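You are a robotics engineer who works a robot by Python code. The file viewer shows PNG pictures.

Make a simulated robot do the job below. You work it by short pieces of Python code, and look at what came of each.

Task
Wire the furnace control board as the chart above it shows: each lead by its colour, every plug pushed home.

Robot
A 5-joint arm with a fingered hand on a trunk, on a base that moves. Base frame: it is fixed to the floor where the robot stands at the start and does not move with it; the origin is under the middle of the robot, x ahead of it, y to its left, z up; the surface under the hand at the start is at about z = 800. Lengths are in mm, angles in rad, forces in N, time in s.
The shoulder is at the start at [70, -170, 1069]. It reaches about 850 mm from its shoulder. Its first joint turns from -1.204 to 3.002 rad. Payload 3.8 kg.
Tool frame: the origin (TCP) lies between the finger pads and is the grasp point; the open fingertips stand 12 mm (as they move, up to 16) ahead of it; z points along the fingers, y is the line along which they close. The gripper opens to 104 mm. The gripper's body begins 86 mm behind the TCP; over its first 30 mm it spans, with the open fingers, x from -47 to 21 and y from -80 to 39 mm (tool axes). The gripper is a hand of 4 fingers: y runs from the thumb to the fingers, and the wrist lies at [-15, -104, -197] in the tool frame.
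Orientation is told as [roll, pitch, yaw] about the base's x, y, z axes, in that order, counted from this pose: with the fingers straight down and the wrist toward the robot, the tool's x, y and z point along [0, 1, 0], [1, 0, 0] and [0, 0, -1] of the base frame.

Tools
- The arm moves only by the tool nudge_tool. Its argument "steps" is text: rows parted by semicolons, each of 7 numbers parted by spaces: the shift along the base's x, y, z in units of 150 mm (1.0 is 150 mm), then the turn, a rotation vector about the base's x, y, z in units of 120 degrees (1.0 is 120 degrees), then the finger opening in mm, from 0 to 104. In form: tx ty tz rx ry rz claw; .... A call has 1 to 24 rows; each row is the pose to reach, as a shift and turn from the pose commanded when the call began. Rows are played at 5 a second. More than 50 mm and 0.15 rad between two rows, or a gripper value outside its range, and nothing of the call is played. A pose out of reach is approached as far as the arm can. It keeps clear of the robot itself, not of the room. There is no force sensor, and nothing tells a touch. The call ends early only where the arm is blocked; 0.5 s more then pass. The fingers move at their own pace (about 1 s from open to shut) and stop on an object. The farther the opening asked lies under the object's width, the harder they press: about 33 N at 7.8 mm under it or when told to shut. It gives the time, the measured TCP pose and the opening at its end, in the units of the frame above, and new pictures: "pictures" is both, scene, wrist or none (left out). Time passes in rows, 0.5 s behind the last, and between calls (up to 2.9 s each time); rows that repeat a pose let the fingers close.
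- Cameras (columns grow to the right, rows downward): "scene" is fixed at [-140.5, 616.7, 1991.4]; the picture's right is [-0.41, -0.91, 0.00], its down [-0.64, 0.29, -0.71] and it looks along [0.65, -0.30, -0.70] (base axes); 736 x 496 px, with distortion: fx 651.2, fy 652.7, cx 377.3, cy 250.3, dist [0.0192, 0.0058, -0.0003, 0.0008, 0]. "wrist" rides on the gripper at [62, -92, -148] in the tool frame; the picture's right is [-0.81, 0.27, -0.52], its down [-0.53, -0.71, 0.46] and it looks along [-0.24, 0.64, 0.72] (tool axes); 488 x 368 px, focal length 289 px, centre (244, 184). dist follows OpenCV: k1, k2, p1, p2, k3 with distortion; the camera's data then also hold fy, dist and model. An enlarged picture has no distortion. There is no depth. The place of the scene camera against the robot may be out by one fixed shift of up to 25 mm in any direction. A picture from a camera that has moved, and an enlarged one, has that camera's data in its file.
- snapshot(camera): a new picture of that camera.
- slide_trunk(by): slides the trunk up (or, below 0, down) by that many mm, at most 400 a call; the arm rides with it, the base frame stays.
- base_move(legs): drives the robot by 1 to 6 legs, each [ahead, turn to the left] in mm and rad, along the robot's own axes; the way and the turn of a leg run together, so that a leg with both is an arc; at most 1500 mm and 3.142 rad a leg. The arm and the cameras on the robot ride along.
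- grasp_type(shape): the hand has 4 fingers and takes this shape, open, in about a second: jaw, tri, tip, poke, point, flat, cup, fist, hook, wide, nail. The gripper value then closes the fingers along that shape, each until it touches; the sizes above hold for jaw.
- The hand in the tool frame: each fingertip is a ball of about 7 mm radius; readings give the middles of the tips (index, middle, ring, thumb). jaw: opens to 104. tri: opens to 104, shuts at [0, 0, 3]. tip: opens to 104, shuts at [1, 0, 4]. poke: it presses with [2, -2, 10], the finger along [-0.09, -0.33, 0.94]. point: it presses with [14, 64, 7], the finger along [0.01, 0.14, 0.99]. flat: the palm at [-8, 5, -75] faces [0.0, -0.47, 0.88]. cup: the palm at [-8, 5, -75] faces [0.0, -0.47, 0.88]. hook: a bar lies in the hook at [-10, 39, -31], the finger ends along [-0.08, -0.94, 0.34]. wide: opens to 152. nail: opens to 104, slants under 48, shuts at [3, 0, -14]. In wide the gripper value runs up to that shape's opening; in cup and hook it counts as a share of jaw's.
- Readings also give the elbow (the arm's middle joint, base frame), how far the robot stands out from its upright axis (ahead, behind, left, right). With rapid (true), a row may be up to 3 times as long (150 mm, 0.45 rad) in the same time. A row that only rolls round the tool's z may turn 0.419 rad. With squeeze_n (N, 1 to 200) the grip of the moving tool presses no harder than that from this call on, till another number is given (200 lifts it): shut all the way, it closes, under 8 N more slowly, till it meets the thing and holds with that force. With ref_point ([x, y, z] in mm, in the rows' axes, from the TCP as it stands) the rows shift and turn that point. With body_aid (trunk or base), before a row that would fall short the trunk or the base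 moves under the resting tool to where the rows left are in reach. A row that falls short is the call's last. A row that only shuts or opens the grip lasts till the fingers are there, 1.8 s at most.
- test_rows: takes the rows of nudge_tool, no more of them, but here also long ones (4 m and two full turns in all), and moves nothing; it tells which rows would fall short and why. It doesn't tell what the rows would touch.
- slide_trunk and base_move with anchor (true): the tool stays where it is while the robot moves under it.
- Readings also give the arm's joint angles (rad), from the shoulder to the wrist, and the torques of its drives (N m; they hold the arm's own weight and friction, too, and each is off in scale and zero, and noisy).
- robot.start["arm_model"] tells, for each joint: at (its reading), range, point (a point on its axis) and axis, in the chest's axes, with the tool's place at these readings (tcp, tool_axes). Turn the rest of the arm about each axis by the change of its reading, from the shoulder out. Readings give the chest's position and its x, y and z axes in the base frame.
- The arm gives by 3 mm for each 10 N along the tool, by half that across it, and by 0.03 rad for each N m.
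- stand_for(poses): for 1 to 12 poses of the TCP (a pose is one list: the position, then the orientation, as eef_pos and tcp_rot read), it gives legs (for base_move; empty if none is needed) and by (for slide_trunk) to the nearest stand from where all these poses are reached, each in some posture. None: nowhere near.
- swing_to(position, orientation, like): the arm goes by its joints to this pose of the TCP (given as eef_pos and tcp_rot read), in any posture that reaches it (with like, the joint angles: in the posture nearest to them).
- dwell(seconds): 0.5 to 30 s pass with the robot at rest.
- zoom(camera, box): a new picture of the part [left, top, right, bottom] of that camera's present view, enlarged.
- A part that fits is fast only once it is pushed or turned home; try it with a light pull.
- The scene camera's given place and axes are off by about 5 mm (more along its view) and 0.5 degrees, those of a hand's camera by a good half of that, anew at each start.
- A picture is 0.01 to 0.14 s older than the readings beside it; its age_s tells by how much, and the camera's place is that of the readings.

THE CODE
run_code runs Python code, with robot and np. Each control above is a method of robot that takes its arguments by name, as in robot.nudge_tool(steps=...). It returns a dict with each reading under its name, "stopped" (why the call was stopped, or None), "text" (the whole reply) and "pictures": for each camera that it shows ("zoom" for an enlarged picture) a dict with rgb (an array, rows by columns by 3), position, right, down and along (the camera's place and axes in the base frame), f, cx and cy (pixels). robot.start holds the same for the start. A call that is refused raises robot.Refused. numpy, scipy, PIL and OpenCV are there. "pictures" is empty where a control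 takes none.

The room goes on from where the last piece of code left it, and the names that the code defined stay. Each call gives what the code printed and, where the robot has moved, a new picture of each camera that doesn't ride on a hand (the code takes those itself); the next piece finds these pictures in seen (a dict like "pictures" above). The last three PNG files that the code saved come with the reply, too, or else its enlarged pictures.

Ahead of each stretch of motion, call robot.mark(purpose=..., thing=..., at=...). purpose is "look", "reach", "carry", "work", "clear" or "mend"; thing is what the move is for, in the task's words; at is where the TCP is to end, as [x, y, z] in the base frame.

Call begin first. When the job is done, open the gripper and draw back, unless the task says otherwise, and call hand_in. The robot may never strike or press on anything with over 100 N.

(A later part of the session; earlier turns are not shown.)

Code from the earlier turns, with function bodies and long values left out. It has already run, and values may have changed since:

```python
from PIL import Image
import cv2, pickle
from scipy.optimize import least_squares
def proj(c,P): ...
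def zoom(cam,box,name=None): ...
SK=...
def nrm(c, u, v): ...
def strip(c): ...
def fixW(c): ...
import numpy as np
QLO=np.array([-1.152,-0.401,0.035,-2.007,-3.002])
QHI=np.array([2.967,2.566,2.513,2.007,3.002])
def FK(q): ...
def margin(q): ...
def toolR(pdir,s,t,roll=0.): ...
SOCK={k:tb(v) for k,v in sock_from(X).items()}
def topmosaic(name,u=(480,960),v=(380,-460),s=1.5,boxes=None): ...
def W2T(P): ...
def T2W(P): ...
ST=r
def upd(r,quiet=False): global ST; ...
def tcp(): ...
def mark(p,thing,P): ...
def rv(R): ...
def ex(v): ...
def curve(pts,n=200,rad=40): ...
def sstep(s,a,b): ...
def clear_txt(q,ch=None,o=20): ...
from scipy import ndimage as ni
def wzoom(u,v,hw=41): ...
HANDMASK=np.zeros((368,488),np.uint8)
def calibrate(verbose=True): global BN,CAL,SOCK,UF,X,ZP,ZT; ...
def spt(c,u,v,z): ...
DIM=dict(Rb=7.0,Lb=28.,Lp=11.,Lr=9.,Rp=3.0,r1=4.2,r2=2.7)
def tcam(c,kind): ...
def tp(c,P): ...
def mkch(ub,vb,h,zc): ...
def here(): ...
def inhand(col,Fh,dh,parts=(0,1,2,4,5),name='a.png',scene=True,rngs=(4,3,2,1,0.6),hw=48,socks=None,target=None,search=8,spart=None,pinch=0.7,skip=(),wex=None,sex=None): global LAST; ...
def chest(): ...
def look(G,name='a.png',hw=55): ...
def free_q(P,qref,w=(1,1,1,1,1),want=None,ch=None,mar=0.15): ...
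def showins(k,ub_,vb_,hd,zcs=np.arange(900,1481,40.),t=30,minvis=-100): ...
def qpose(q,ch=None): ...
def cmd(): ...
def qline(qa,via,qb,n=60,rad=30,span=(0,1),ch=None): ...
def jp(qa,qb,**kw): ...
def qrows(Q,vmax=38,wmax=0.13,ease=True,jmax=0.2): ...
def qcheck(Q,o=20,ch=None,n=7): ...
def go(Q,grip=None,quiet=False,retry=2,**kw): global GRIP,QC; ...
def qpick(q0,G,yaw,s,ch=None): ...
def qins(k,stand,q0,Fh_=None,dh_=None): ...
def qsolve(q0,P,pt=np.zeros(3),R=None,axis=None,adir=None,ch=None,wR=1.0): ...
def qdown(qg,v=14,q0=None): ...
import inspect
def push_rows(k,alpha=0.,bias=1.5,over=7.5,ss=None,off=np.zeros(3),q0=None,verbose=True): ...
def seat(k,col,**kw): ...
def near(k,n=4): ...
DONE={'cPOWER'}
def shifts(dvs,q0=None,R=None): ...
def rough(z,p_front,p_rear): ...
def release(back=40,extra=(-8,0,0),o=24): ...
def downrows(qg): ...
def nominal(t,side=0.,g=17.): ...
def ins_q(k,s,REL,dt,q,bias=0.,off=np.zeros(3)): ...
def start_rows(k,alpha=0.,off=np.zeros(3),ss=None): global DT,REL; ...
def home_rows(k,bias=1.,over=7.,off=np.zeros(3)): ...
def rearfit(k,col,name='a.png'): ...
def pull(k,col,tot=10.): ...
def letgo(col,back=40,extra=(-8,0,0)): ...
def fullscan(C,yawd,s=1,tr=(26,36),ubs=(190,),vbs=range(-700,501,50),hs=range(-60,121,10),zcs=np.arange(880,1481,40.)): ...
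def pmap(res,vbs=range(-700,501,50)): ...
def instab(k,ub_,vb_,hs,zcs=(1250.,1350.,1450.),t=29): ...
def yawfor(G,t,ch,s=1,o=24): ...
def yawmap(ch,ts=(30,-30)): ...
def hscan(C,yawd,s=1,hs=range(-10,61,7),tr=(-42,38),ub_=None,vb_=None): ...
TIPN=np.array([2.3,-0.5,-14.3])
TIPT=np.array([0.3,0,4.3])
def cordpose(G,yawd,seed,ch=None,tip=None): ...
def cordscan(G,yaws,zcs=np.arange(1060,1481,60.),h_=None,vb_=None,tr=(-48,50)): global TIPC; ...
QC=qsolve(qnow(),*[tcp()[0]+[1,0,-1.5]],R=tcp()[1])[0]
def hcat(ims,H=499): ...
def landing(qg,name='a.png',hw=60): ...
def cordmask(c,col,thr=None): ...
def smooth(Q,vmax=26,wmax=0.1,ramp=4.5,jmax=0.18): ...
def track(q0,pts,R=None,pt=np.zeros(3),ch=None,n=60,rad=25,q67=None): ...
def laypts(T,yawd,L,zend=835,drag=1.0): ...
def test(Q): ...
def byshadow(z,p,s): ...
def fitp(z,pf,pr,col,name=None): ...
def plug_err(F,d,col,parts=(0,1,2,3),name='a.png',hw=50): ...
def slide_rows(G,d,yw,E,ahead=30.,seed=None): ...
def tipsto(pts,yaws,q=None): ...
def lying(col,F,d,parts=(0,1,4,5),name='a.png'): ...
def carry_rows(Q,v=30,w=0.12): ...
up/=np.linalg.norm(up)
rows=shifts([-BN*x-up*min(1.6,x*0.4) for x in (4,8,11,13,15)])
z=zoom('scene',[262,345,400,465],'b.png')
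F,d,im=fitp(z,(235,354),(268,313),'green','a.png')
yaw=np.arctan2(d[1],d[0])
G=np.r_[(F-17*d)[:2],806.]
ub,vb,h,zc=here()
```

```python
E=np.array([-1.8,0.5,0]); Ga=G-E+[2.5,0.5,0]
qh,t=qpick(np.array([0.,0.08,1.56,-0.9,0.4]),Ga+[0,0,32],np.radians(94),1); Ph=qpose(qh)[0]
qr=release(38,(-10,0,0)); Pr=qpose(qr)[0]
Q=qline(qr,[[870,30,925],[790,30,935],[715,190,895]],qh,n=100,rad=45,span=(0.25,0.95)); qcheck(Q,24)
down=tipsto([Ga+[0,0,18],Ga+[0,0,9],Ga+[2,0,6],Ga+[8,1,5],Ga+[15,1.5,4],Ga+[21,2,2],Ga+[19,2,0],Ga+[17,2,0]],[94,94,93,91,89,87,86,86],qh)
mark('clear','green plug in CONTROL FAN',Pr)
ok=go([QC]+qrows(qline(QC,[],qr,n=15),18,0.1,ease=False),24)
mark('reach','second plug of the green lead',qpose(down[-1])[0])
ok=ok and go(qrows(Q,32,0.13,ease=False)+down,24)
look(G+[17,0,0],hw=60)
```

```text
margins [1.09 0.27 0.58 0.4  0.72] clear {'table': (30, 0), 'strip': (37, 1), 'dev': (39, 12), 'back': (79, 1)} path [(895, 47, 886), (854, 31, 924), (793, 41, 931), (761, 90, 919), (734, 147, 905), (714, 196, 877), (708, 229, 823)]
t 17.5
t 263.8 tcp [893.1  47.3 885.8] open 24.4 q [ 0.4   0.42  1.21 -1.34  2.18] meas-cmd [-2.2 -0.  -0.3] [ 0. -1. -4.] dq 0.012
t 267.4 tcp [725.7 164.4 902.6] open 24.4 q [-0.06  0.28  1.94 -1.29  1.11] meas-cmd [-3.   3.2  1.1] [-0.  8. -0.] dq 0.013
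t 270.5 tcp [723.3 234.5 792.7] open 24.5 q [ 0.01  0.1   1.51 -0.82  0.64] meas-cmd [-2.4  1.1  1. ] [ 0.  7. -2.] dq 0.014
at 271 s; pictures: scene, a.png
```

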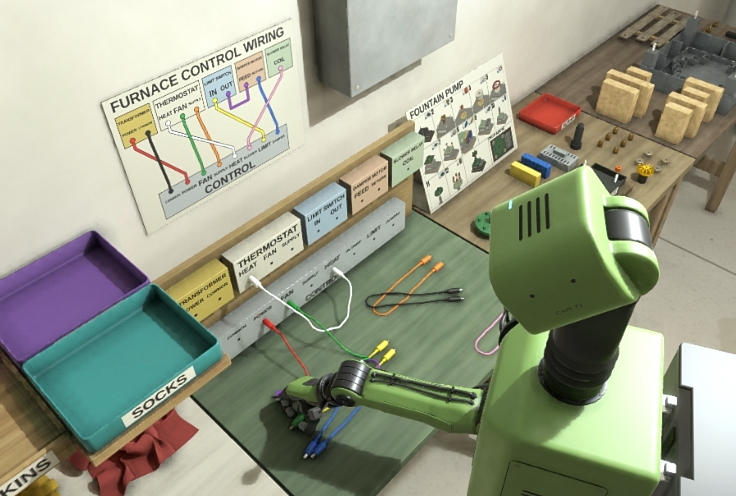

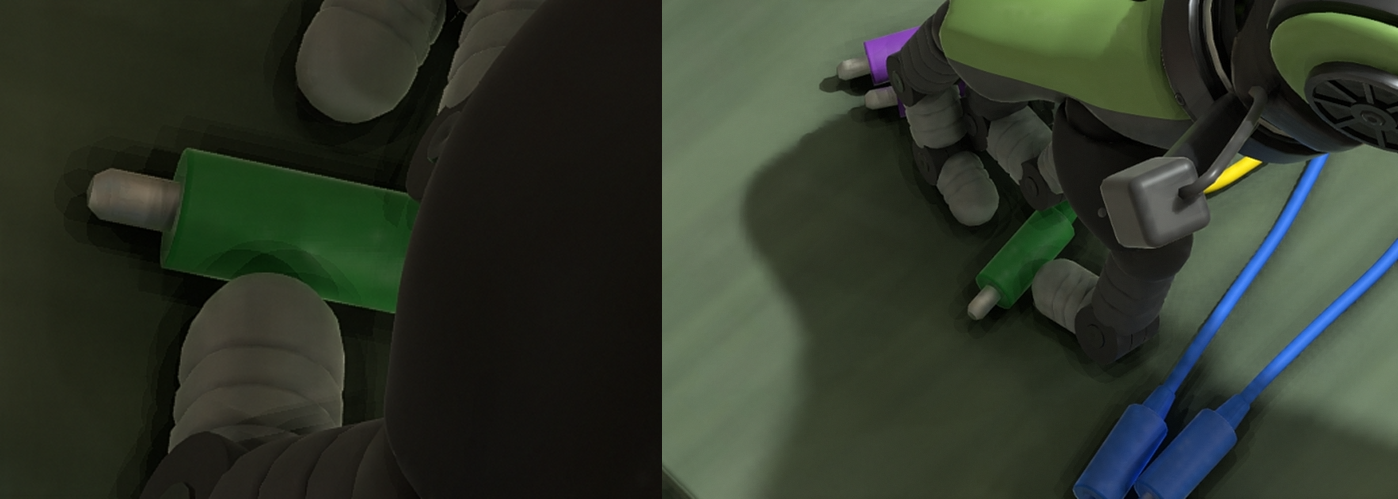

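```python
P0,R0=cmd(); Gt=P0+R0@TIPN
close=tipsto([Gt+[-0.5,0,-1.5]]*3+[Gt+[0,0,-1.5],Gt+[0.5,0,-1.]],[86,86,86,82,79]); qg=close[-1]; Pg=qpose(qg)[0]
Fh,dh=nominal(18,-3)
qb=qins('hFAN',22,np.array([0.7,0.39,1.2,-1.74,1.93])); Pb=qpose(qb)[0]
Q=qline(qg,[Pg+[0,-10,70],[775,105,985],Pb+[-45,-6,3]],qb,n=140,rad=60,span=(0.08,0.85)); qcheck(Q,13,n=9)
rows=carry_rows(Q,30); print(len(rows),test(rows))
if margin(Q).min()>0.02:
    mark('carry','second green plug to THERMOSTAT FAN',Pb)
    ok=go(close,0,squeeze_n=4)
    if 3.5<ST['opening']<9:
        ok=go(rows,0,squeeze_n=10)
        Fh1,dh1=inhand('green',Fh,dh,socks=['hFAN','hSUPPLY','IN','OUT'],target='hFAN',rngs=(5,4,3,2,1,0.6))
```

```text
t 25.1
margins [1.11 0.28 0.58 0.04 0.97] clear {'table': (-2, 0), 'dev': (31, 1), 'back': (73, 1), 'wall': (64, 12)} path [(726, 235, 791), (727, 228, 835), (733, 208, 874), (745, 178, 909), (757, 148, 940), (773, 119, 970), (807, 97, 993), (850, 88, 1003), (897, 91, 1002)]
19 ([], 'every row is in reach')
t 272.1 tcp [723.6 236.8 792.9] open 9.0 q [-0.03  0.1   1.5  -0.72  0.82] meas-cmd [-3.2  1.7  1.8] [ 5.  5. -4.] dq 0.011
at 272 s; pictures: scene
```

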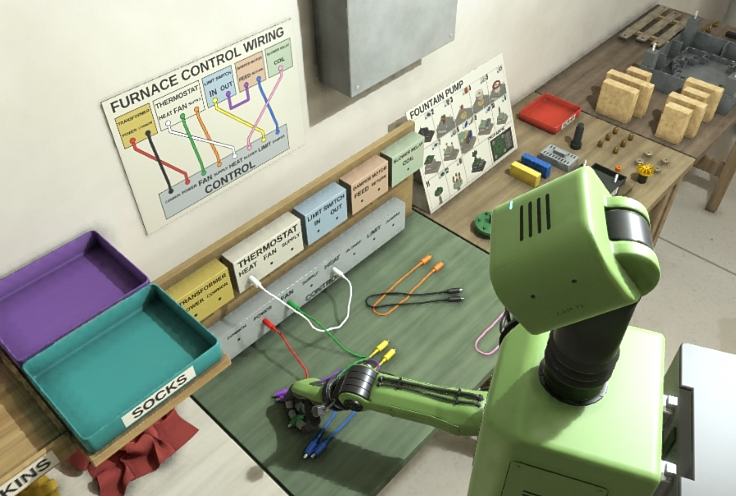

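```python
print(ST['fingertips']); look(Gt,hw=55)
```

```text
[[3.1, 9.5, -13.6], [-8.7, -4.4, -50.8], [-24.8, -7.0, -58.2], [3.3, -14.5, -15.5]]
at 272 s; pictures: a.png
```

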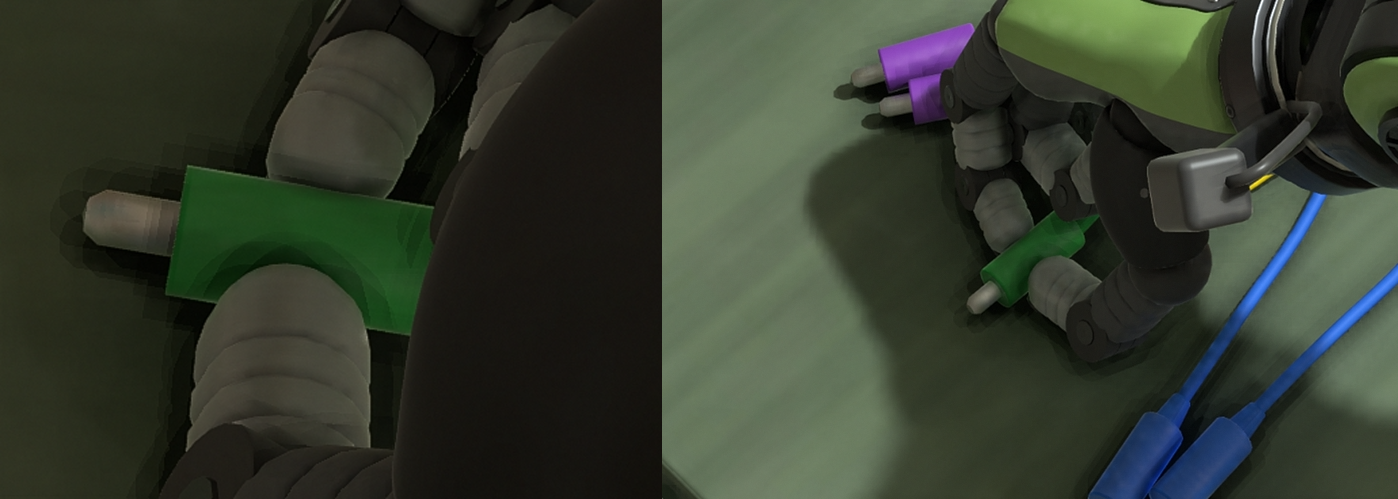

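```python
Fh,dh=nominal(19,-8,16)
qb=qins('hFAN',21,qb); Pb=qpose(qb)[0]
Q=qline(qg,[Pg+[0,-10,70],[785,105,980],Pb+[-40,-5,2]],qb,n=140,rad=60,span=(0.08,0.8)); qcheck(Q,13,n=5)
rows=carry_rows(Q,30)
if margin(Q).min()>0.02:
    ok=go(rows,0,squeeze_n=10)
    Fh1,dh1=inhand('green',Fh,dh,socks=['hFAN','hSUPPLY','IN','OUT'],target='hFAN',rngs=(5,4,3,2,1,0.6))
```

```text
margins [1.11 0.28 0.63 0.   0.88] clear {'table': (-2, 0), 'dev': (28, 4), 'back': (70, 12), 'wall': (57, 12)} path [(726, 235, 791), (734, 209, 872), (763, 150, 935), (812, 99, 988), (899, 91, 1002)]
at 272 s; pictures: none, as the robot has not moved
```

```python
def carry_path(qg,qb,guide,up=25,wg=4,last=18,cl=22):
    """straight lift, free joint-space middle, straight last bit along the socket axis"""
    q1=shifts([[0,0,up]],qg)[0]; q2=shifts([-BN*last],qb)[0]
    return np.vstack([qline(qg,[],q1,n=10),jp(q1,q2,guide=guide,wg=wg,o=13,cl=cl),qline(q2,[],qb,n=8)])
print(qb.round(2))
Q=carry_path(qg,qb,[[735,200,885],[790,100,985]],last=12); qcheck(Q,13,n=9)
rows=carry_rows(Q,30); print(len(rows))
if margin(Q).min()>0.02:
    ok=go(rows,0,squeeze_n=10)
    Fh1,dh1=inhand('green',Fh,dh,socks=['hFAN','hSUPPLY','IN','OUT'],target='hFAN',rngs=(5,4,3,2,1,0.6))
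```

```text
[ 0.69  0.38  1.24 -1.84  2.05]
margins [1.12 0.28 0.62 0.11 0.94] clear {'table': (-2, 0), 'dev': (28, 4), 'back': (70, 12), 'wall': (57, 12)} path [(726, 235, 791), (729, 224, 837), (736, 201, 874), (748, 175, 907), (764, 147, 937), (784, 120, 965), (816, 102, 985), (858, 94, 997), (899, 91, 1002)]
18
t 276.8 tcp [ 897.4   92.5 1002.5] open 6.5 q [ 0.69  0.38  1.25 -1.84  2.06] meas-cmd [-2.1  0.6 -0.3] [ 1.  1. -3.] dq 0.008
F [ 910.23   87.66 1013.8 ] yaw,pitch [-1.5 -3.6] scene off [-1.61  0.44] sd [0.08 0.11 0.8 ] [0.2 0.7] n [40, 34] rms 0.96
in hand [15.96 -2.03 -7.54] t 21.5 side -5.0 grip at -14.1 axis-tips [-0.6  1.9  1.9]
pin tip - socket [-15.85  -1.76  -1.42]  front face - socket [-24.43  -1.53  -0.89]
at 277 s; pictures: scene, s.png, a.png
```

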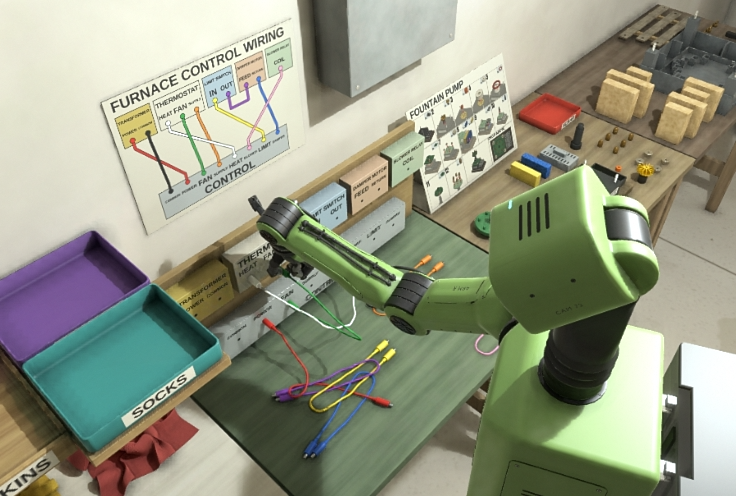

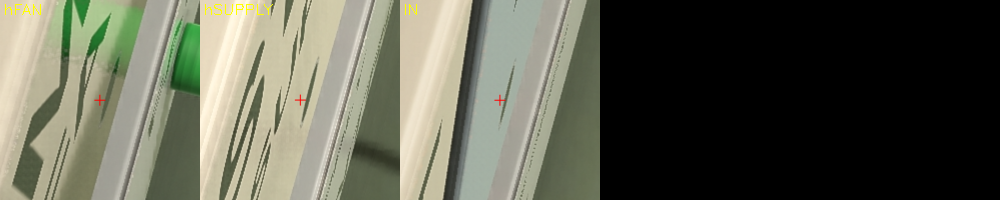

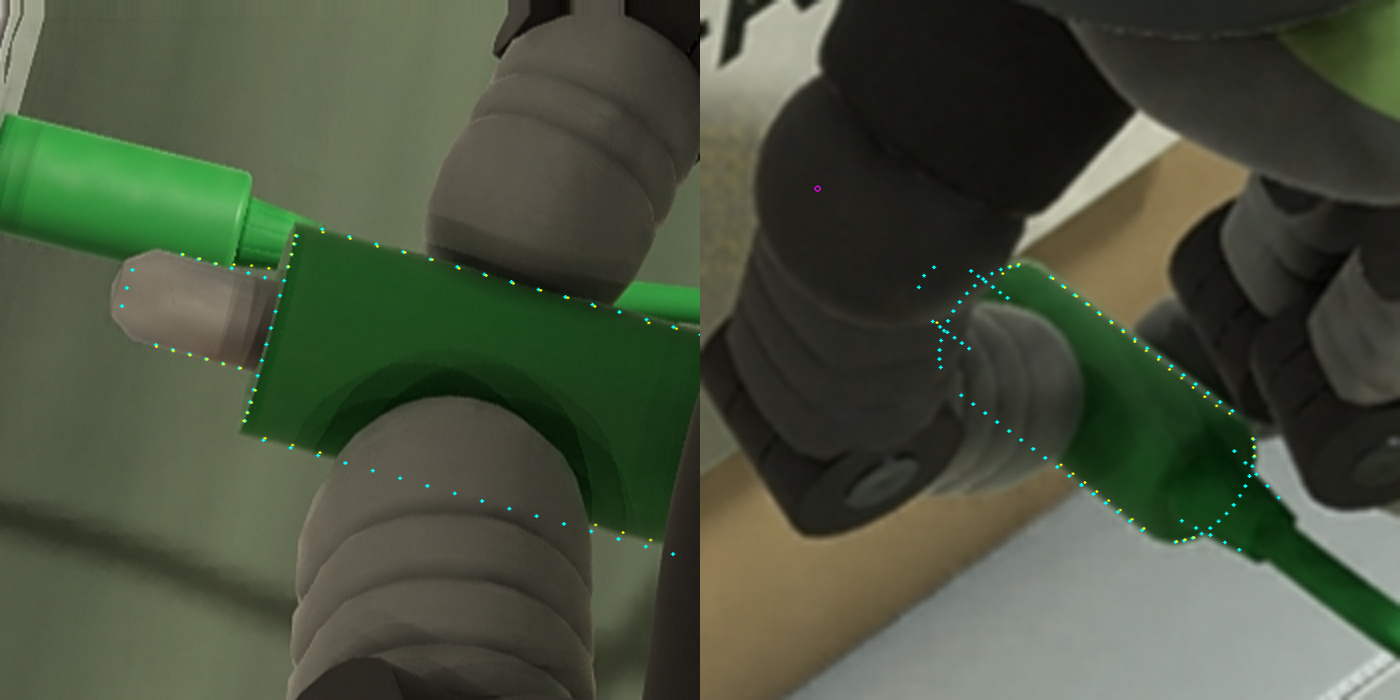

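```python
def see_sockets(w,names=None,search=10,out='s.png',skip=()):
    found={};tiles=[]; cw=fixW(w); side=np.cross([0,0,1.],BN); a=np.linspace(0,2*np.pi,60,endpoint=False)[:,None]
    for k in (names or SK):
        if k in skip or k in DONE: continue
        Pw=T2W(SOCK[k]); dep=(Pw-cw['position'])@cw['along']
        if dep<30 or (SOCK[k]-W2T(cw['position']))@BN<5: continue
        u,v=proj(cw,Pw)
        if not(10<u<478 and 10<v<358) or HANDMASK[int(v),int(u)]: continue
        z=wzoom(u,v); c=tcam(z,'w'); p0=tp(c,SOCK[k]); el=tp(c,SOCK[k]+3.3*(np.cos(a)*side+np.sin(a)*[0,0,1]))-p0; sc=z['f']/dep
        n=int(np.abs(el).max()+12); ss=4; m=np.zeros(((2*n+1)*ss,)*2,np.uint8); cv2.fillPoly(m,[np.round(((el+n+0.5)*ss-0.5)*16).astype(np.int32)],255,8,4)
        ring=cv2.dilate(m,cv2.getStructuringElement(cv2.MORPH_ELLIPSE,(11*ss+1,)*2))-m
        f=lambda x:cv2.resize(x.astype(np.float32),(2*n+1,)*2,interpolation=cv2.INTER_AREA); m,ring=f(m),f(ring); K=ring/ring.sum()-m/m.sum()
        g=np.log(z['rgb'].astype(np.float32).mean(2)+10); Rm=cv2.filter2D(g,-1,K,borderType=cv2.BORDER_REPLICATE)
        yy,xx=np.mgrid[:g.shape[0],:g.shape[1]]; Rm=np.where(np.hypot(xx-p0[0],yy-p0[1])<min(search*6,3.6*sc),Rm,-1)
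        b=Rm.max(); lab,_=ni.label(Rm>0.88*b); j=np.unravel_index(Rm.argmax(),Rm.shape); wgt=np.where(lab==lab[j],Rm-0.88*b,0)
        im=z['rgb'].copy()
        if b>0.12:
            x,y=(xx*wgt).sum()/wgt.sum(),(yy*wgt).sum()/wgt.sum(); found[k]=(strip(z),k,nrm(z,x,y))
            for p in el[::4]+[x,y]: cv2.circle(im,(int(p[0]*16),int(p[1]*16)),10,(0,255,0),-1,cv2.LINE_AA,4)
            print(k,'off mm',np.round(np.array([x-p0[0],y-p0[1]])/sc,2),'score',round(float(b),2),'dist',int(dep))
        im=cv2.getRectSubPix(im,(200,200),(float(p0[0]),float(p0[1]))); cv2.putText(im,k,(3,14),0,0.5,(255,255,0),1); tiles.append(im)
    if tiles and out: Image.fromarray(np.hstack(tiles)).save(out)
    return found
DIM['Lp']=8.9
Fh1,dh1=inhand('green',Fh1,dh1,socks=['hFAN','hSUPPLY','IN','OUT'],target='hFAN',rngs=(3,2,1,0.6))
```

```text
hFAN off mm [-1.37 -3.21] score 0.33 dist 170
hSUPPLY off mm [ 1.05 -0.82] score 0.57 dist 185
IN off mm [ 0.83 -0.53] score 0.42 dist 206
pose fix [0.61 1.25 0.25] [-0.9 -0.   0.3] rms 1.72 ['hFAN', 'hSUPPLY', 'IN']
F [ 910.84   88.9  1013.84] yaw,pitch [-1.6 -3.6] scene off [-0.18  0.17] sd [0.06 0.06 0.43] [0.2 0.6] n [43, 34] rms 1.02
in hand [15.91 -1.92 -7.37] t 21.5 side -4.9 grip at -14.1 axis-tips [-0.6  2.   2. ]
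pin tip - socket [-14.94  -0.53  -1.39]  front face - socket [-23.82  -0.29  -0.84]
at 277 s; pictures: s.png, a.png
```

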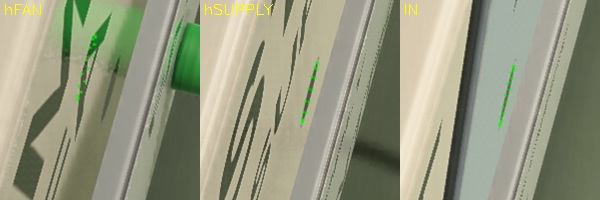

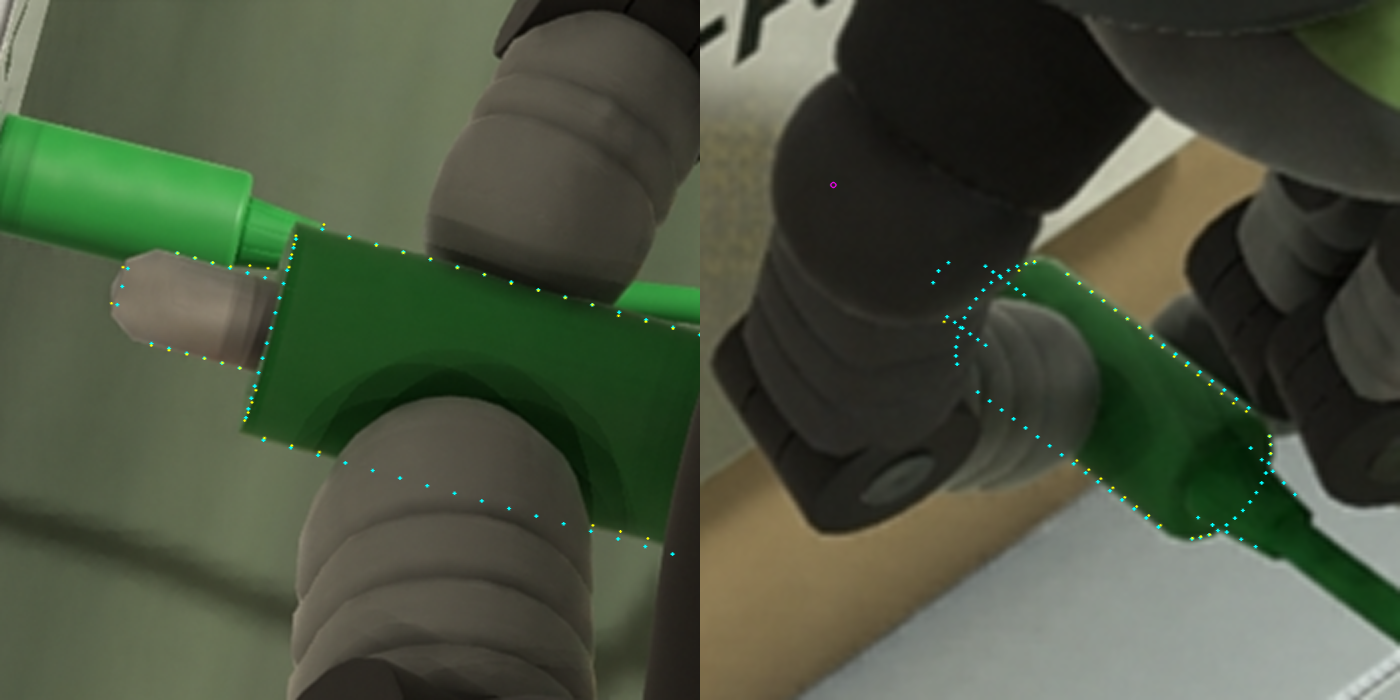

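```python
src=inspect.getsource(see_sockets).replace("min(search*6,3.6*sc)","min(search*6,2.6*sc)")
exec(src)
rows=start_rows('hFAN',0.3,off=np.array([0,0.1,0.1]))
mark('work','push green plug home in THERMOSTAT FAN',qpose(rows[-1])[0]+BN*5)
ok=go(rows,0,squeeze_n=14); print(ST['joint torques'])
look(SOCK['hFAN']-BN*8,hw=45)
```

```text
at flush {'dev': (5, 1), 'back': (47, 1), 'wall': (41, 12)} margin 0.21
t 278.7 tcp [ 914.4   92.3 1004.2] open 7.0 q [ 0.71  0.39  1.19 -1.77  2.03] meas-cmd [-4.   0.2  0.8] [-1.  4. -1.] dq 0.012
[15.4, 6.05, -1.28, 6.61, -0.17, 0.72, -0.01]
at 279 s; pictures: scene, a.png
```

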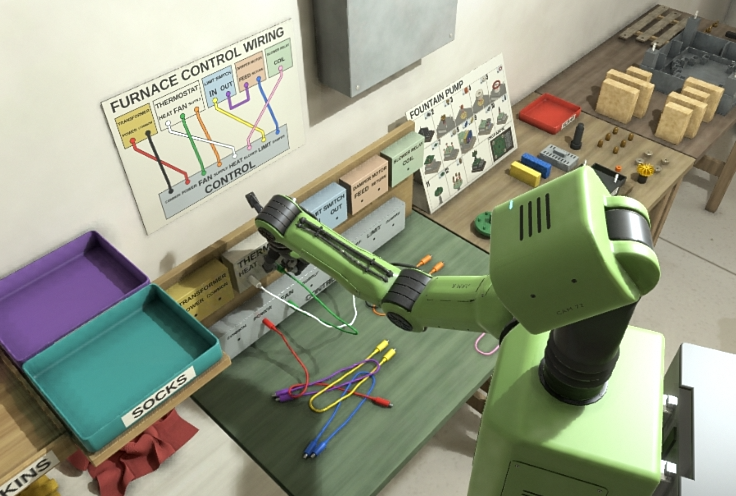

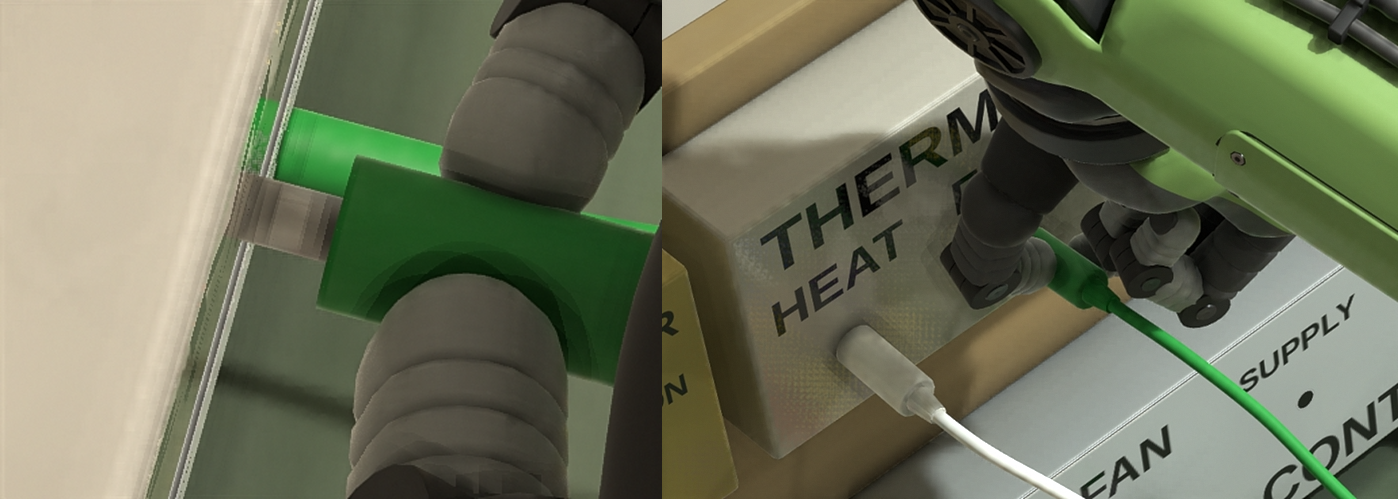

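```python
def home_rows(k,bias=1.6,over=9.,off=np.zeros(3)):
    q=QC; rows=[]
    for s in (4,2.5,0.5,-2,-4.5,-7,-over): q=ins_q(k,s,REL,DT,q,bias,off); rows.append(q)
    return rows
rows=home_rows('hFAN',bias=1.2,over=8.5)
ok=go(rows,0,squeeze_n=33); print(ST['joint torques'],ST['fingertips'])
look(SOCK['hFAN']-BN*8,hw=45,name='b.png'); g=rearfit('hFAN','green')[0]
```

```text
t 280.3 tcp [ 924.9   92.8 1004.3] open 4.8 q [ 0.75  0.38  1.12 -1.73  2.03] meas-cmd [-7.3  1.3  0.3] [-2.  2.  1.] dq 0.03
[17.93, 9.12, -1.58, 7.11, -0.13, 2.3, 0.29] [[3.0, 9.6, -12.8], [-9.1, -1.7, -59.3], [-26.0, -3.8, -65.6], [0.3, -11.7, -14.5]]
hFAN front face - socket [ 1.81  0.13 -0.1 ] n 36
at 280 s; pictures: scene, b.png, a.png
```

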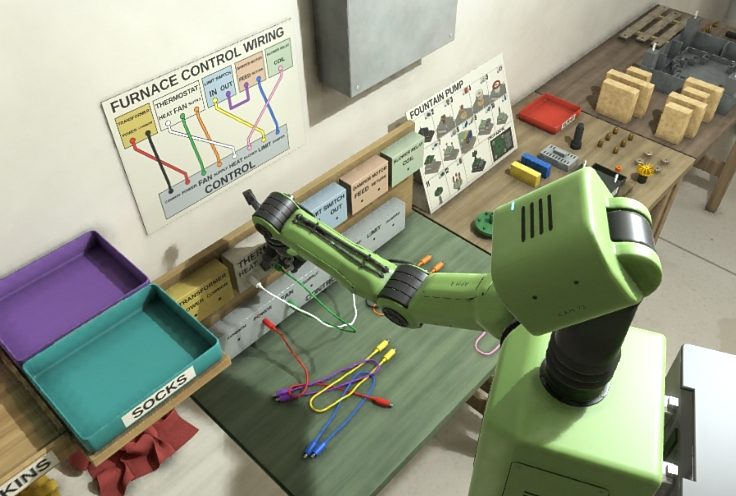

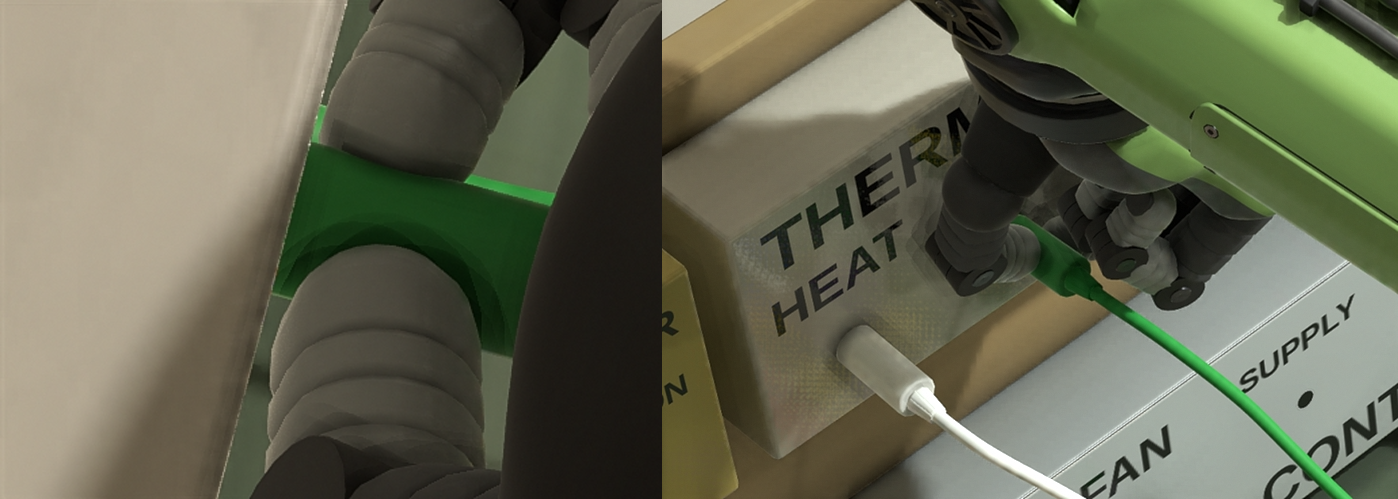

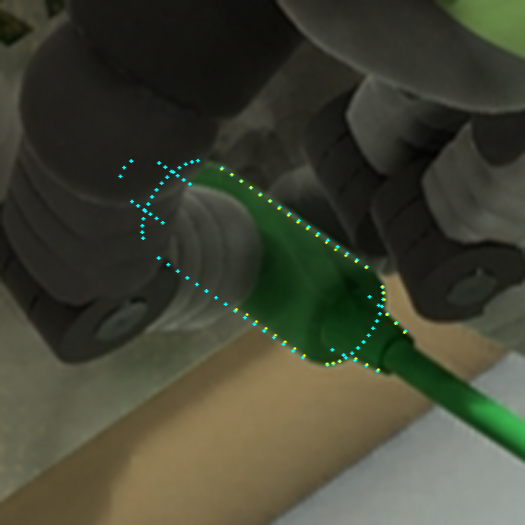

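```python
def pull(k,col,tot=None):
    tot=tot or float(np.clip(-(tcp()[0]-cmd()[0])@BN+4.5,8,16))
    rows=shifts([-BN*x+[0,0,-0.8*min(1,x/6)] for x in (tot*0.3,tot*0.58,tot*0.8,tot)])
    mark('work',f'light pull on the {col} plug',qpose(rows[-1])[0])
    ok=go(rows,0,squeeze_n=9); print('wrist torque',ST['joint torques'][5]); return rearfit(k,col)[0]
def release(back=40,extra=(-8,0,0)):
    P0,R0=cmd(); P=P0-R0[:,2]*back+np.array(extra,float); q=qsolve(QC,P,R=R0)[0]
    if margin(q)<0.08: q=free_q(P,q,w=(0.1,0.1,0.1,1,3),mar=0.1)
    return q
def letgo(col,back=40,extra=(-8,0,0)):
    qr=release(back,extra); mark('clear',f'{col} plug',qpose(qr)[0]); Q=qline(QC,[],qr,n=15); print(clear_txt(qr,o=24),margin(Q).min().round(2))
    return go([QC]+qrows(Q,18,0.1,ease=False),24)
g=pull('hFAN','green')
if g>-0.3:
    DONE.add('hFAN'); letgo('green',42,(-22,0,0))
    topmosaic('top.png')
```

```text
t 281.6 tcp [ 919.7   92.3 1004.4] open 4.8 q [ 0.72  0.39  1.17 -1.75  2.04] meas-cmd [-0.7  0.8  1.2] [ 1.  1. -4.] dq 0.006
wrist torque -0.94
hFAN front face - socket [ 1.71  0.37 -0.23] n 36
{'dev': (46, 1)} 0.1
t 283.8 tcp [ 881.2   75.9 1041.5] open 25.1 q [ 0.59  0.44  1.52 -1.92  2.04] meas-cmd [-2.5 -0.1  2.1] [-4.  3. -3.] dq 0.013
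at 284 s; pictures: scene, a.png, top.png
```

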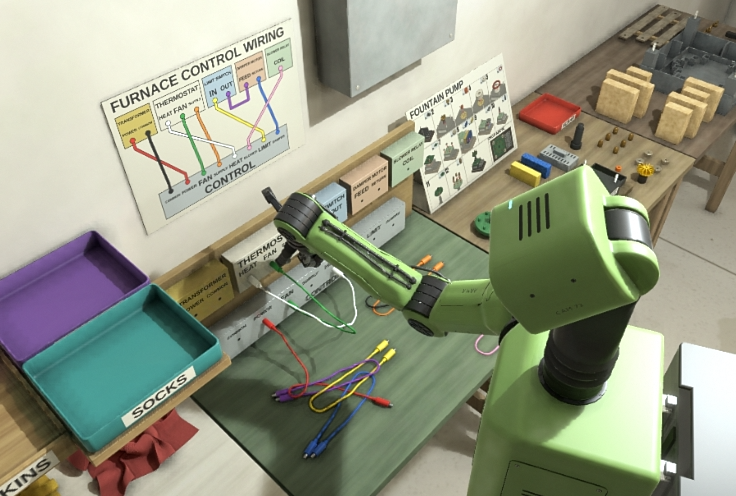

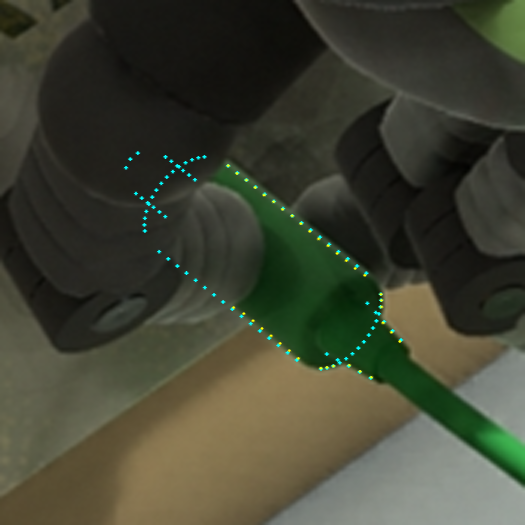

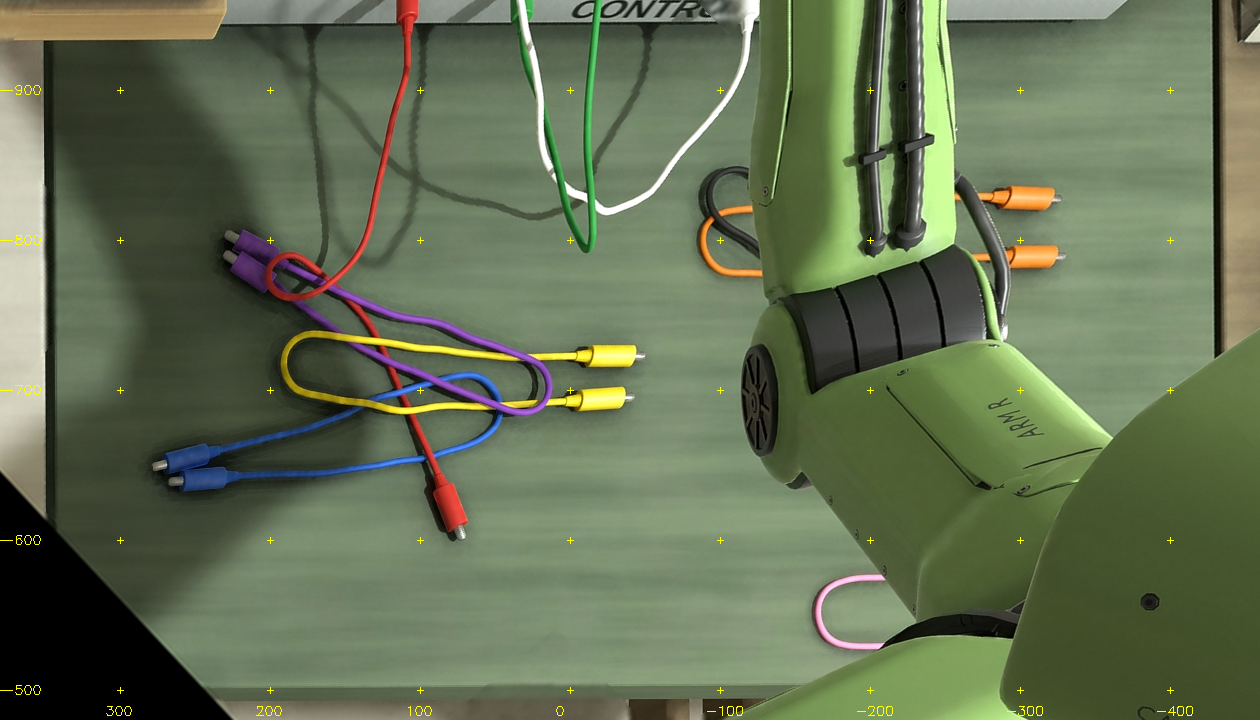

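```python
ub,vb,h,zc=here()
Gc=np.array([801,-171,805.5])
for y in (36,42,48,54): q,t,e=cordpose(Gc,y,np.array([0.1,0.7,1.2,-0.8,1.7])); print(y,q.round(2),t,e)
def freetrack(q0,pts,Rd=None,pt=TIPT,ch=None,n=40,rad=20,mar=0.1,wr=1.,wq=3.,span=(0,1)):
    """joints along a polyline of the tool point; orientation drifts toward Rd as far as the limits allow"""
    c,Rc=ch or chest(); q=np.array(q0,float); out=[]; R0=qpose(q0,ch)[1]; dv=rv((R0 if Rd is None else Rd)@R0.T)
    lo=QLO+mar*np.array([1,0.3,1,1,1])+np.array([0,0,0.29,0,0]); hi=QHI-mar
    for P,x in zip(curve(pts,n,rad),sstep(np.linspace(0,1,n),*span)):
        Pc_=Rc.T@(P-c); Rw=Rc.T@ex(dv*x)@R0; qp=q.copy()
        def f(q):
            p,R,_,_=FK(q); return np.r_[p+R@pt-Pc_,wr*(R-Rw).ravel(),wq*(q-qp),40*np.maximum(lo-q,0),40*np.maximum(q-hi,0)]
        q=least_squares(f,q).x; out.append(q)
    return np.array(out)
def desc(q,ch=None):
    P,R=qpose(q,ch); return f'{P.round(0)} xaz {np.degrees(np.arctan2(R[1,0],R[0,0])):.0f} t {np.degrees(np.arcsin(R[2,0])):.0f} ytilt {np.degrees(np.arcsin(R[2,1])):.0f} q {q.round(2)}'
pts=laypts(np.array([580,312.]),88,320,zend=830,drag=0.9); print(np.round(pts))
for zc_ in (1360,1420,1480):
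    ch=mkch(ub,vb,h,zc_); qa=free_q(pts[0],np.array([0.3,0.0,2.2,-1.7,0.9]),w=(0.1,0.1,0.1,0.5,3),ch=ch,mar=0.08)
    Q=freetrack(qa,pts,toolR(np.radians(70),1,np.radians(30)),ch=ch); print(zc_); [print('   ',desc(q,ch)) for q in Q[::13]]
for G_,y in (([578,285,806.],88),([555,180,806.],140),([570,190,806.],90)):
    q,t=qpick(np.array([-0.3,0.05,1.8,-0.8,0.5]),np.array(G_),np.radians(y),1); print(G_,y,q.round(2),round(t))
```

```text
36 [-0.2   0.77  1.09 -0.31  1.99] 36.8 0.0
42 [-0.18  0.76  0.92  0.02  2.  ] 45.1 0.0
48 [-0.1   0.72  0.67  0.39  1.98] 54.4 8.33
54 [-0.15  0.75  0.75  0.35  1.93] 50.6 22.49
[[ 580.  319. 1146.]
 [ 580.  312. 1120.]
 [ 579.  282. 1110.]
 [ 578.  256. 1096.]
 [ 577.  227. 1070.]
 [ 575.  180. 1020.]
 [ 574.  141.  970.]
 [ 573.  107.  920.]
 [ 572.   69.  870.]
 [ 570.   39.  830.]]
1360
    [ 582.  317. 1148.] xaz 88 t 40 ytilt -2 q [ 0.16 -0.29  2.67 -2.    0.6 ]
    [ 577.  214. 1059.] xaz 127 t -7 ytilt 1 q [-0.   -0.05  2.64 -1.98 -0.27]
    [575. 124. 949.] xaz 101 t -7 ytilt -15 q [-0.19  0.23  2.38 -1.87  0.29]
    [571.  38. 834.] xaz 66 t 1 ytilt -11 q [-0.49  0.46  2.1  -1.33  1.12]
1420
    [ 582.  317. 1148.] xaz 80 t 34 ytilt -12 q [ 0.08 -0.25  2.54 -1.96  0.66]
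    [ 577.  214. 1060.] xaz 119 t -1 ytilt -9 q [-0.04 -0.02  2.46 -1.92 -0.08]
    [574. 123. 949.] xaz 72 t 4 ytilt -14 q [-0.33  0.27  2.25 -1.59  0.89]
    [571.  37. 834.] xaz 64 t 9 ytilt -11 q [-0.52  0.42  1.88 -0.99  1.2 ]
1480
    [ 581.  316. 1148.] xaz 57 t 30 ytilt -27 q [ 0.01 -0.21  2.39 -1.92  0.98]
    [ 577.  211. 1060.] xaz 60 t 16 ytilt -22 q [-0.17  0.05  2.32 -1.79  1.  ]
    [574. 122. 949.] xaz 62 t 11 ytilt -16 q [-0.39  0.25  2.07 -1.32  1.1 ]
    [571.  37. 834.] xaz 62 t 13 ytilt -11 q [-0.47  0.36  1.61 -0.73  1.19]
[578, 285, 806.0] 88 [-0.34 -0.14  1.76 -0.64  0.53] 27
[555, 180, 806.0] 140 [-0.48  0.    1.93 -0.72 -0.57] -21
[570, 190, 806.0] 90 [-0.45  0.07  1.89 -0.73  0.59] 18
at 284 s; pictures: none, as the robot has not moved
```

```python
qg,t,e=cordpose(Gc,35,np.array([-0.2,0.77,1.09,-0.31,1.99])); Pg,Rg=qpose(qg); qh=qsolve(qg,Pg+[-2,0,30],R=Rg)[0]; print(desc(qg),desc(qh))
Q=jp(QC,qh,guide=[[840,-60,1030],[800,-165,920]],wg=4,o=18); qcheck(Q,18,n=9); rows=qrows(Q,34,0.13); bad,t_=test(rows); print(len(rows),t_)
if not bad:
    mark('reach','black lead, by its cord',Pg)
    r=robot.grasp_type(shape='tip'); upd(r); GRIP=104.
    ok=go(rows,np.maximum(18,np.linspace(80,-40,len(rows))))
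    landing(qg)
```

```text
[ 799. -173.  809.] xaz 35 t 36 ytilt 0 q [-0.2   0.77  1.11 -0.35  1.99] [ 797. -173.  839.] xaz 35 t 36 ytilt 0 q [-0.29  0.85  1.26 -0.44  2.09]
margins [0.8  0.61 0.7  0.1  0.74] clear {'table': (43, 1), 'dev': (46, 1)} path [(883, 75, 1039), (870, 33, 1036), (855, -10, 1032), (841, -53, 1019), (828, -89, 995), (816, -122, 963), (806, -149, 926), (799, -166, 884), (796, -172, 838)]
13 every row is in reach
t 284.7 stopped: None | tcp [ 880.534   75.826 1040.4  ] open 99.1 | q [ 0.588  0.436  1.52  -1.92   2.042] | chest [ 181.422  197.077 1360.1  ] h 24.51
t 288.3 tcp [ 795.3 -172.7  838.7] open 17.6 q [-0.3   0.85  1.26 -0.44  2.1 ] meas-cmd [-1.5 -0.1 -0.1] [2. 2. 0.] dq 0.007
[[ 809.5 -184.6  805.9]
 [ 789.3 -156.9  806.3]]
at 288 s; pictures: scene, a.png
```

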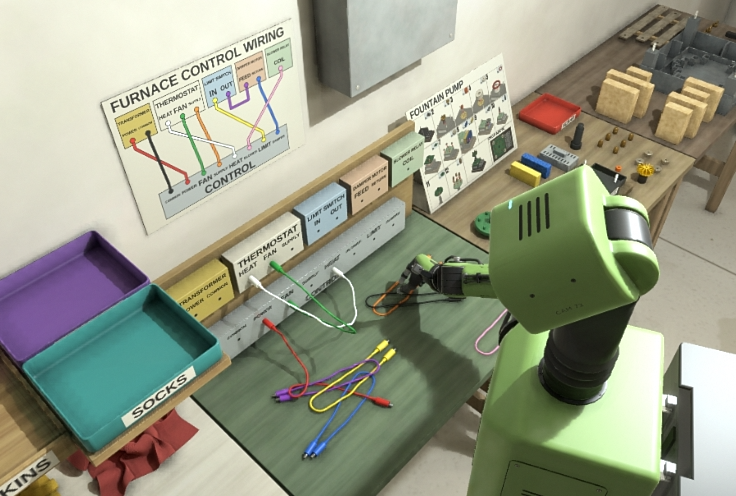

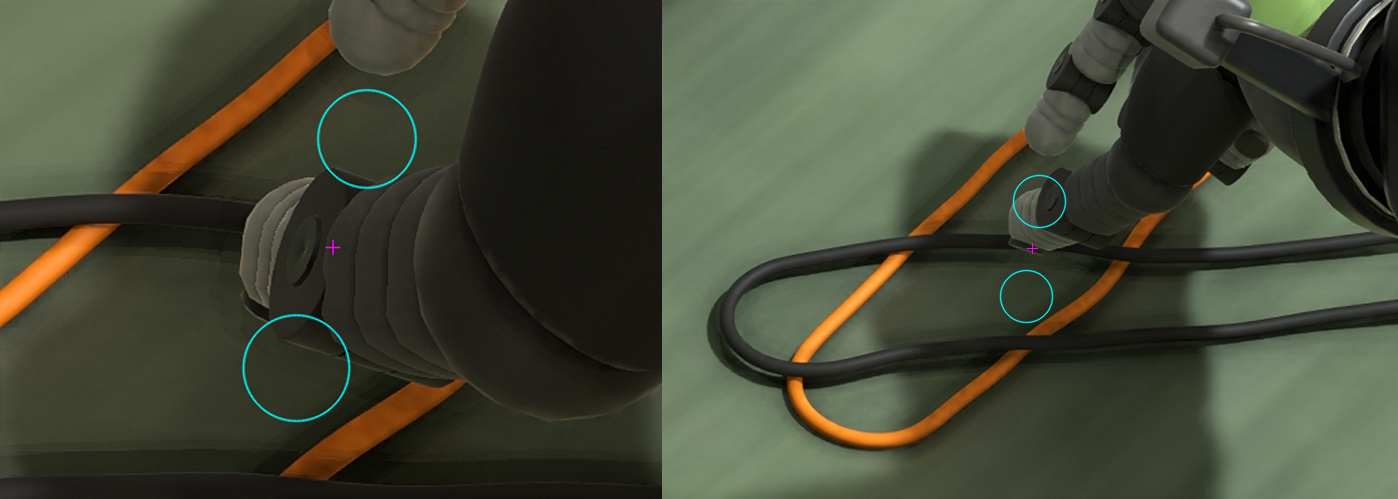

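```python
qg,t,e=cordpose(Gc+[2,-1.5,-1.5],35,qg); Pg,Rg=qpose(qg)
rows=[qsolve(qg,Pg+d_,R=Rg)[0] for d_ in ([-1,0,20],[0,0,11],[0,0,4])]+[qg]
ok=go(rows+[qg]*3,[18]*4+[0]*3,squeeze_n=8)
ft=np.array(ST['fingertips']); print(ft,np.linalg.norm(ft[0]-ft[3])); look(Gc,hw=50)
```

```text
t 290.6 tcp [ 796.5 -172.7  811.5] open 0.2 q [-0.21  0.78  1.11 -0.34  2.  ] meas-cmd [-4.2  1.4  4.2] [ 2. -4.  1.] dq 0.024
[[  0.9   8.    5.4]
 [ -9.2  -3.9 -46.5]
 [-24.7  -7.  -55.5]
 [  1.9  -8.2   4. ]] 16.291101865742537
at 291 s; pictures: scene, a.png
```

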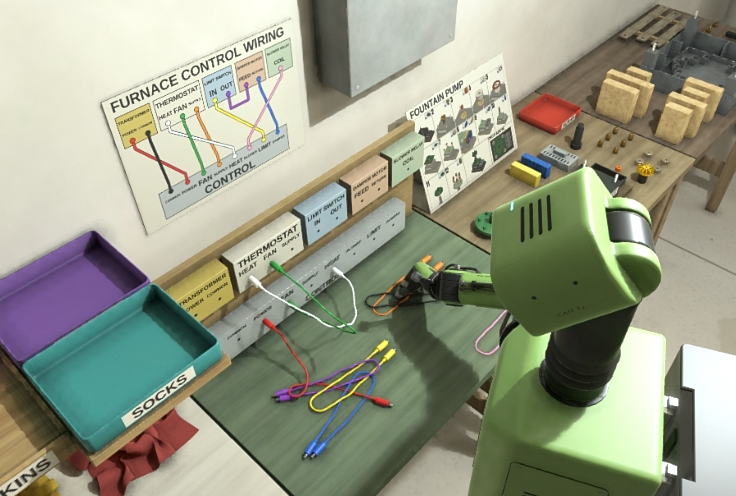

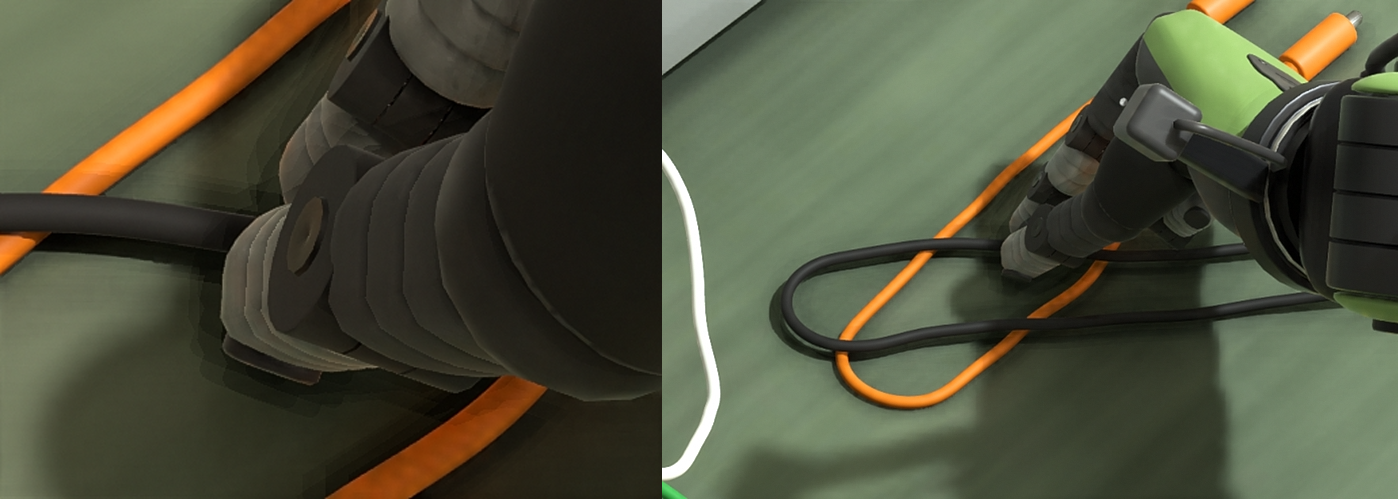

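```python
pts=laypts(np.array([582,305.]),88,320,zend=830,drag=0.9)
for hd,zc_ in ((36,1360),(36,1410),(42,1410)):
    ch=mkch(ub,vb,np.radians(hd),zc_); qa=free_q(pts[0],np.array([0.1,0.0,2.3,-1.8,1.0]),w=(0.1,0.1,0.1,0.5,2),ch=ch,mar=0.06)
    Q=freetrack(qa,pts,toolR(np.radians(70),1,np.radians(20)),ch=ch,mar=0.06); print(hd,zc_); [print('   ',desc(q,ch)) for q in Q[::13]]
    for G_,y in (([578,285,806.],88),([555,180,806.],140),([570,190,806.],100)):
        q,t=qpick(np.array([-0.3,0.25,1.8,-0.8,0.5]),np.array(G_),np.radians(y),1,ch=ch); print('  ',G_,y,q.round(2),round(t))
    for k in ('cCOMMON','tCOMMON'): showins(k,ub,vb,hd,zcs=[zc_],t=29)
```

```text
36 1360
    [ 582.  310. 1149.] xaz 179 t -6 ytilt 38 q [-0.49  1.5   2.44 -0.    1.05]
    [ 581.  204. 1059.] xaz -174 t 29 ytilt 33 q [-0.75  1.47  1.94  0.76  1.36]
    [577. 114. 947.] xaz 150 t 49 ytilt 16 q [-0.89  1.13  1.68  0.75  1.55]
    [573.  28. 833.] xaz 87 t 42 ytilt -11 q [-0.96  0.94  1.62  0.25  1.86]
   [578, 285, 806.0] 88 [-0.45  0.07  1.79 -0.49  0.92] 34
   [555, 180, 806.0] 140 [-0.59  0.23  1.98 -0.71 -0.14] -16
   [570, 190, 806.0] 100 [-0.57  0.28  1.93 -0.7   0.77] 14
   zc 1360 roll 32 br 0 mar 0.53 [ 0.49  0.36  0.99 -1.22  2.36] vis [1, 2, 5] {'table': 46, 'dev': 16}
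   zc 1360 roll 30 br 0 mar 0.29 [ 0.57  0.4   1.38 -1.7   2.31] vis [0, 3, 5] {'dev': 13}
36 1410
    [ 583.  313. 1149.] xaz 139 t -8 ytilt 7 q [ 0.12 -0.08  2.67 -2.01 -0.31]
    [ 579.  208. 1060.] xaz 143 t -18 ytilt -14 q [-0.12  0.19  2.57 -1.99 -0.29]
    [576. 118. 949.] xaz 101 t -14 ytilt -16 q [-0.4   0.44  2.3  -1.71  0.6 ]
    [573.  31. 834.] xaz 70 t -5 ytilt -12 q [-0.62  0.56  1.93 -1.21  1.32]
   [578, 285, 806.0] 88 [-0.39  0.06  1.56 -0.33  0.91] 34
   [555, 180, 806.0] 140 [-0.53  0.19  1.77 -0.55 -0.18] -16
   [570, 190, 806.0] 100 [-0.51  0.23  1.72 -0.54  0.72] 14
   zc 1410 roll 34 br 0 mar 0.34 [ 0.55  0.34  0.72 -0.98  2.36] vis [2, 1, 5] {'table': 45, 'dev': 16}
   zc 1410 roll 31 br 0 mar 0.45 [ 0.53  0.38  1.28 -1.56  2.33] vis [1, 3, 5] {'dev': 13}
42 1410
    [ 582.  313. 1148.] xaz 145 t -16 ytilt 5 q [ 0.08  0.06  2.73 -2.02 -0.32]
    [ 579.  208. 1059.] xaz 152 t -23 ytilt -18 q [-0.19  0.3   2.6  -2.   -0.3 ]
    [576. 118. 949.] xaz 107 t -20 ytilt -18 q [-0.45  0.51  2.3  -1.77  0.63]
    [573.  32. 834.] xaz 69 t -8 ytilt -11 q [-0.69  0.61  1.94 -1.26  1.45]
   [578, 285, 806.0] 88 [-0.45  0.15  1.5  -0.1   1.16] 43
   [555, 180, 806.0] 140 [-0.6   0.28  1.78 -0.52  0.03] -12
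   [570, 190, 806.0] 100 [-0.59  0.33  1.69 -0.4   0.96] 20
   zc 1410 roll 29 br 0 mar 0.40 [ 0.46  0.43  0.8  -1.05  2.43] vis [-1, 0, 2] {'table': 47, 'dev': 16}
   zc 1410 roll 24 br 0 mar 0.39 [ 0.46  0.49  1.32 -1.62  2.38] vis [-7, -3, 2] {'dev': 13}
at 291 s; pictures: none, as the robot has not moved
```

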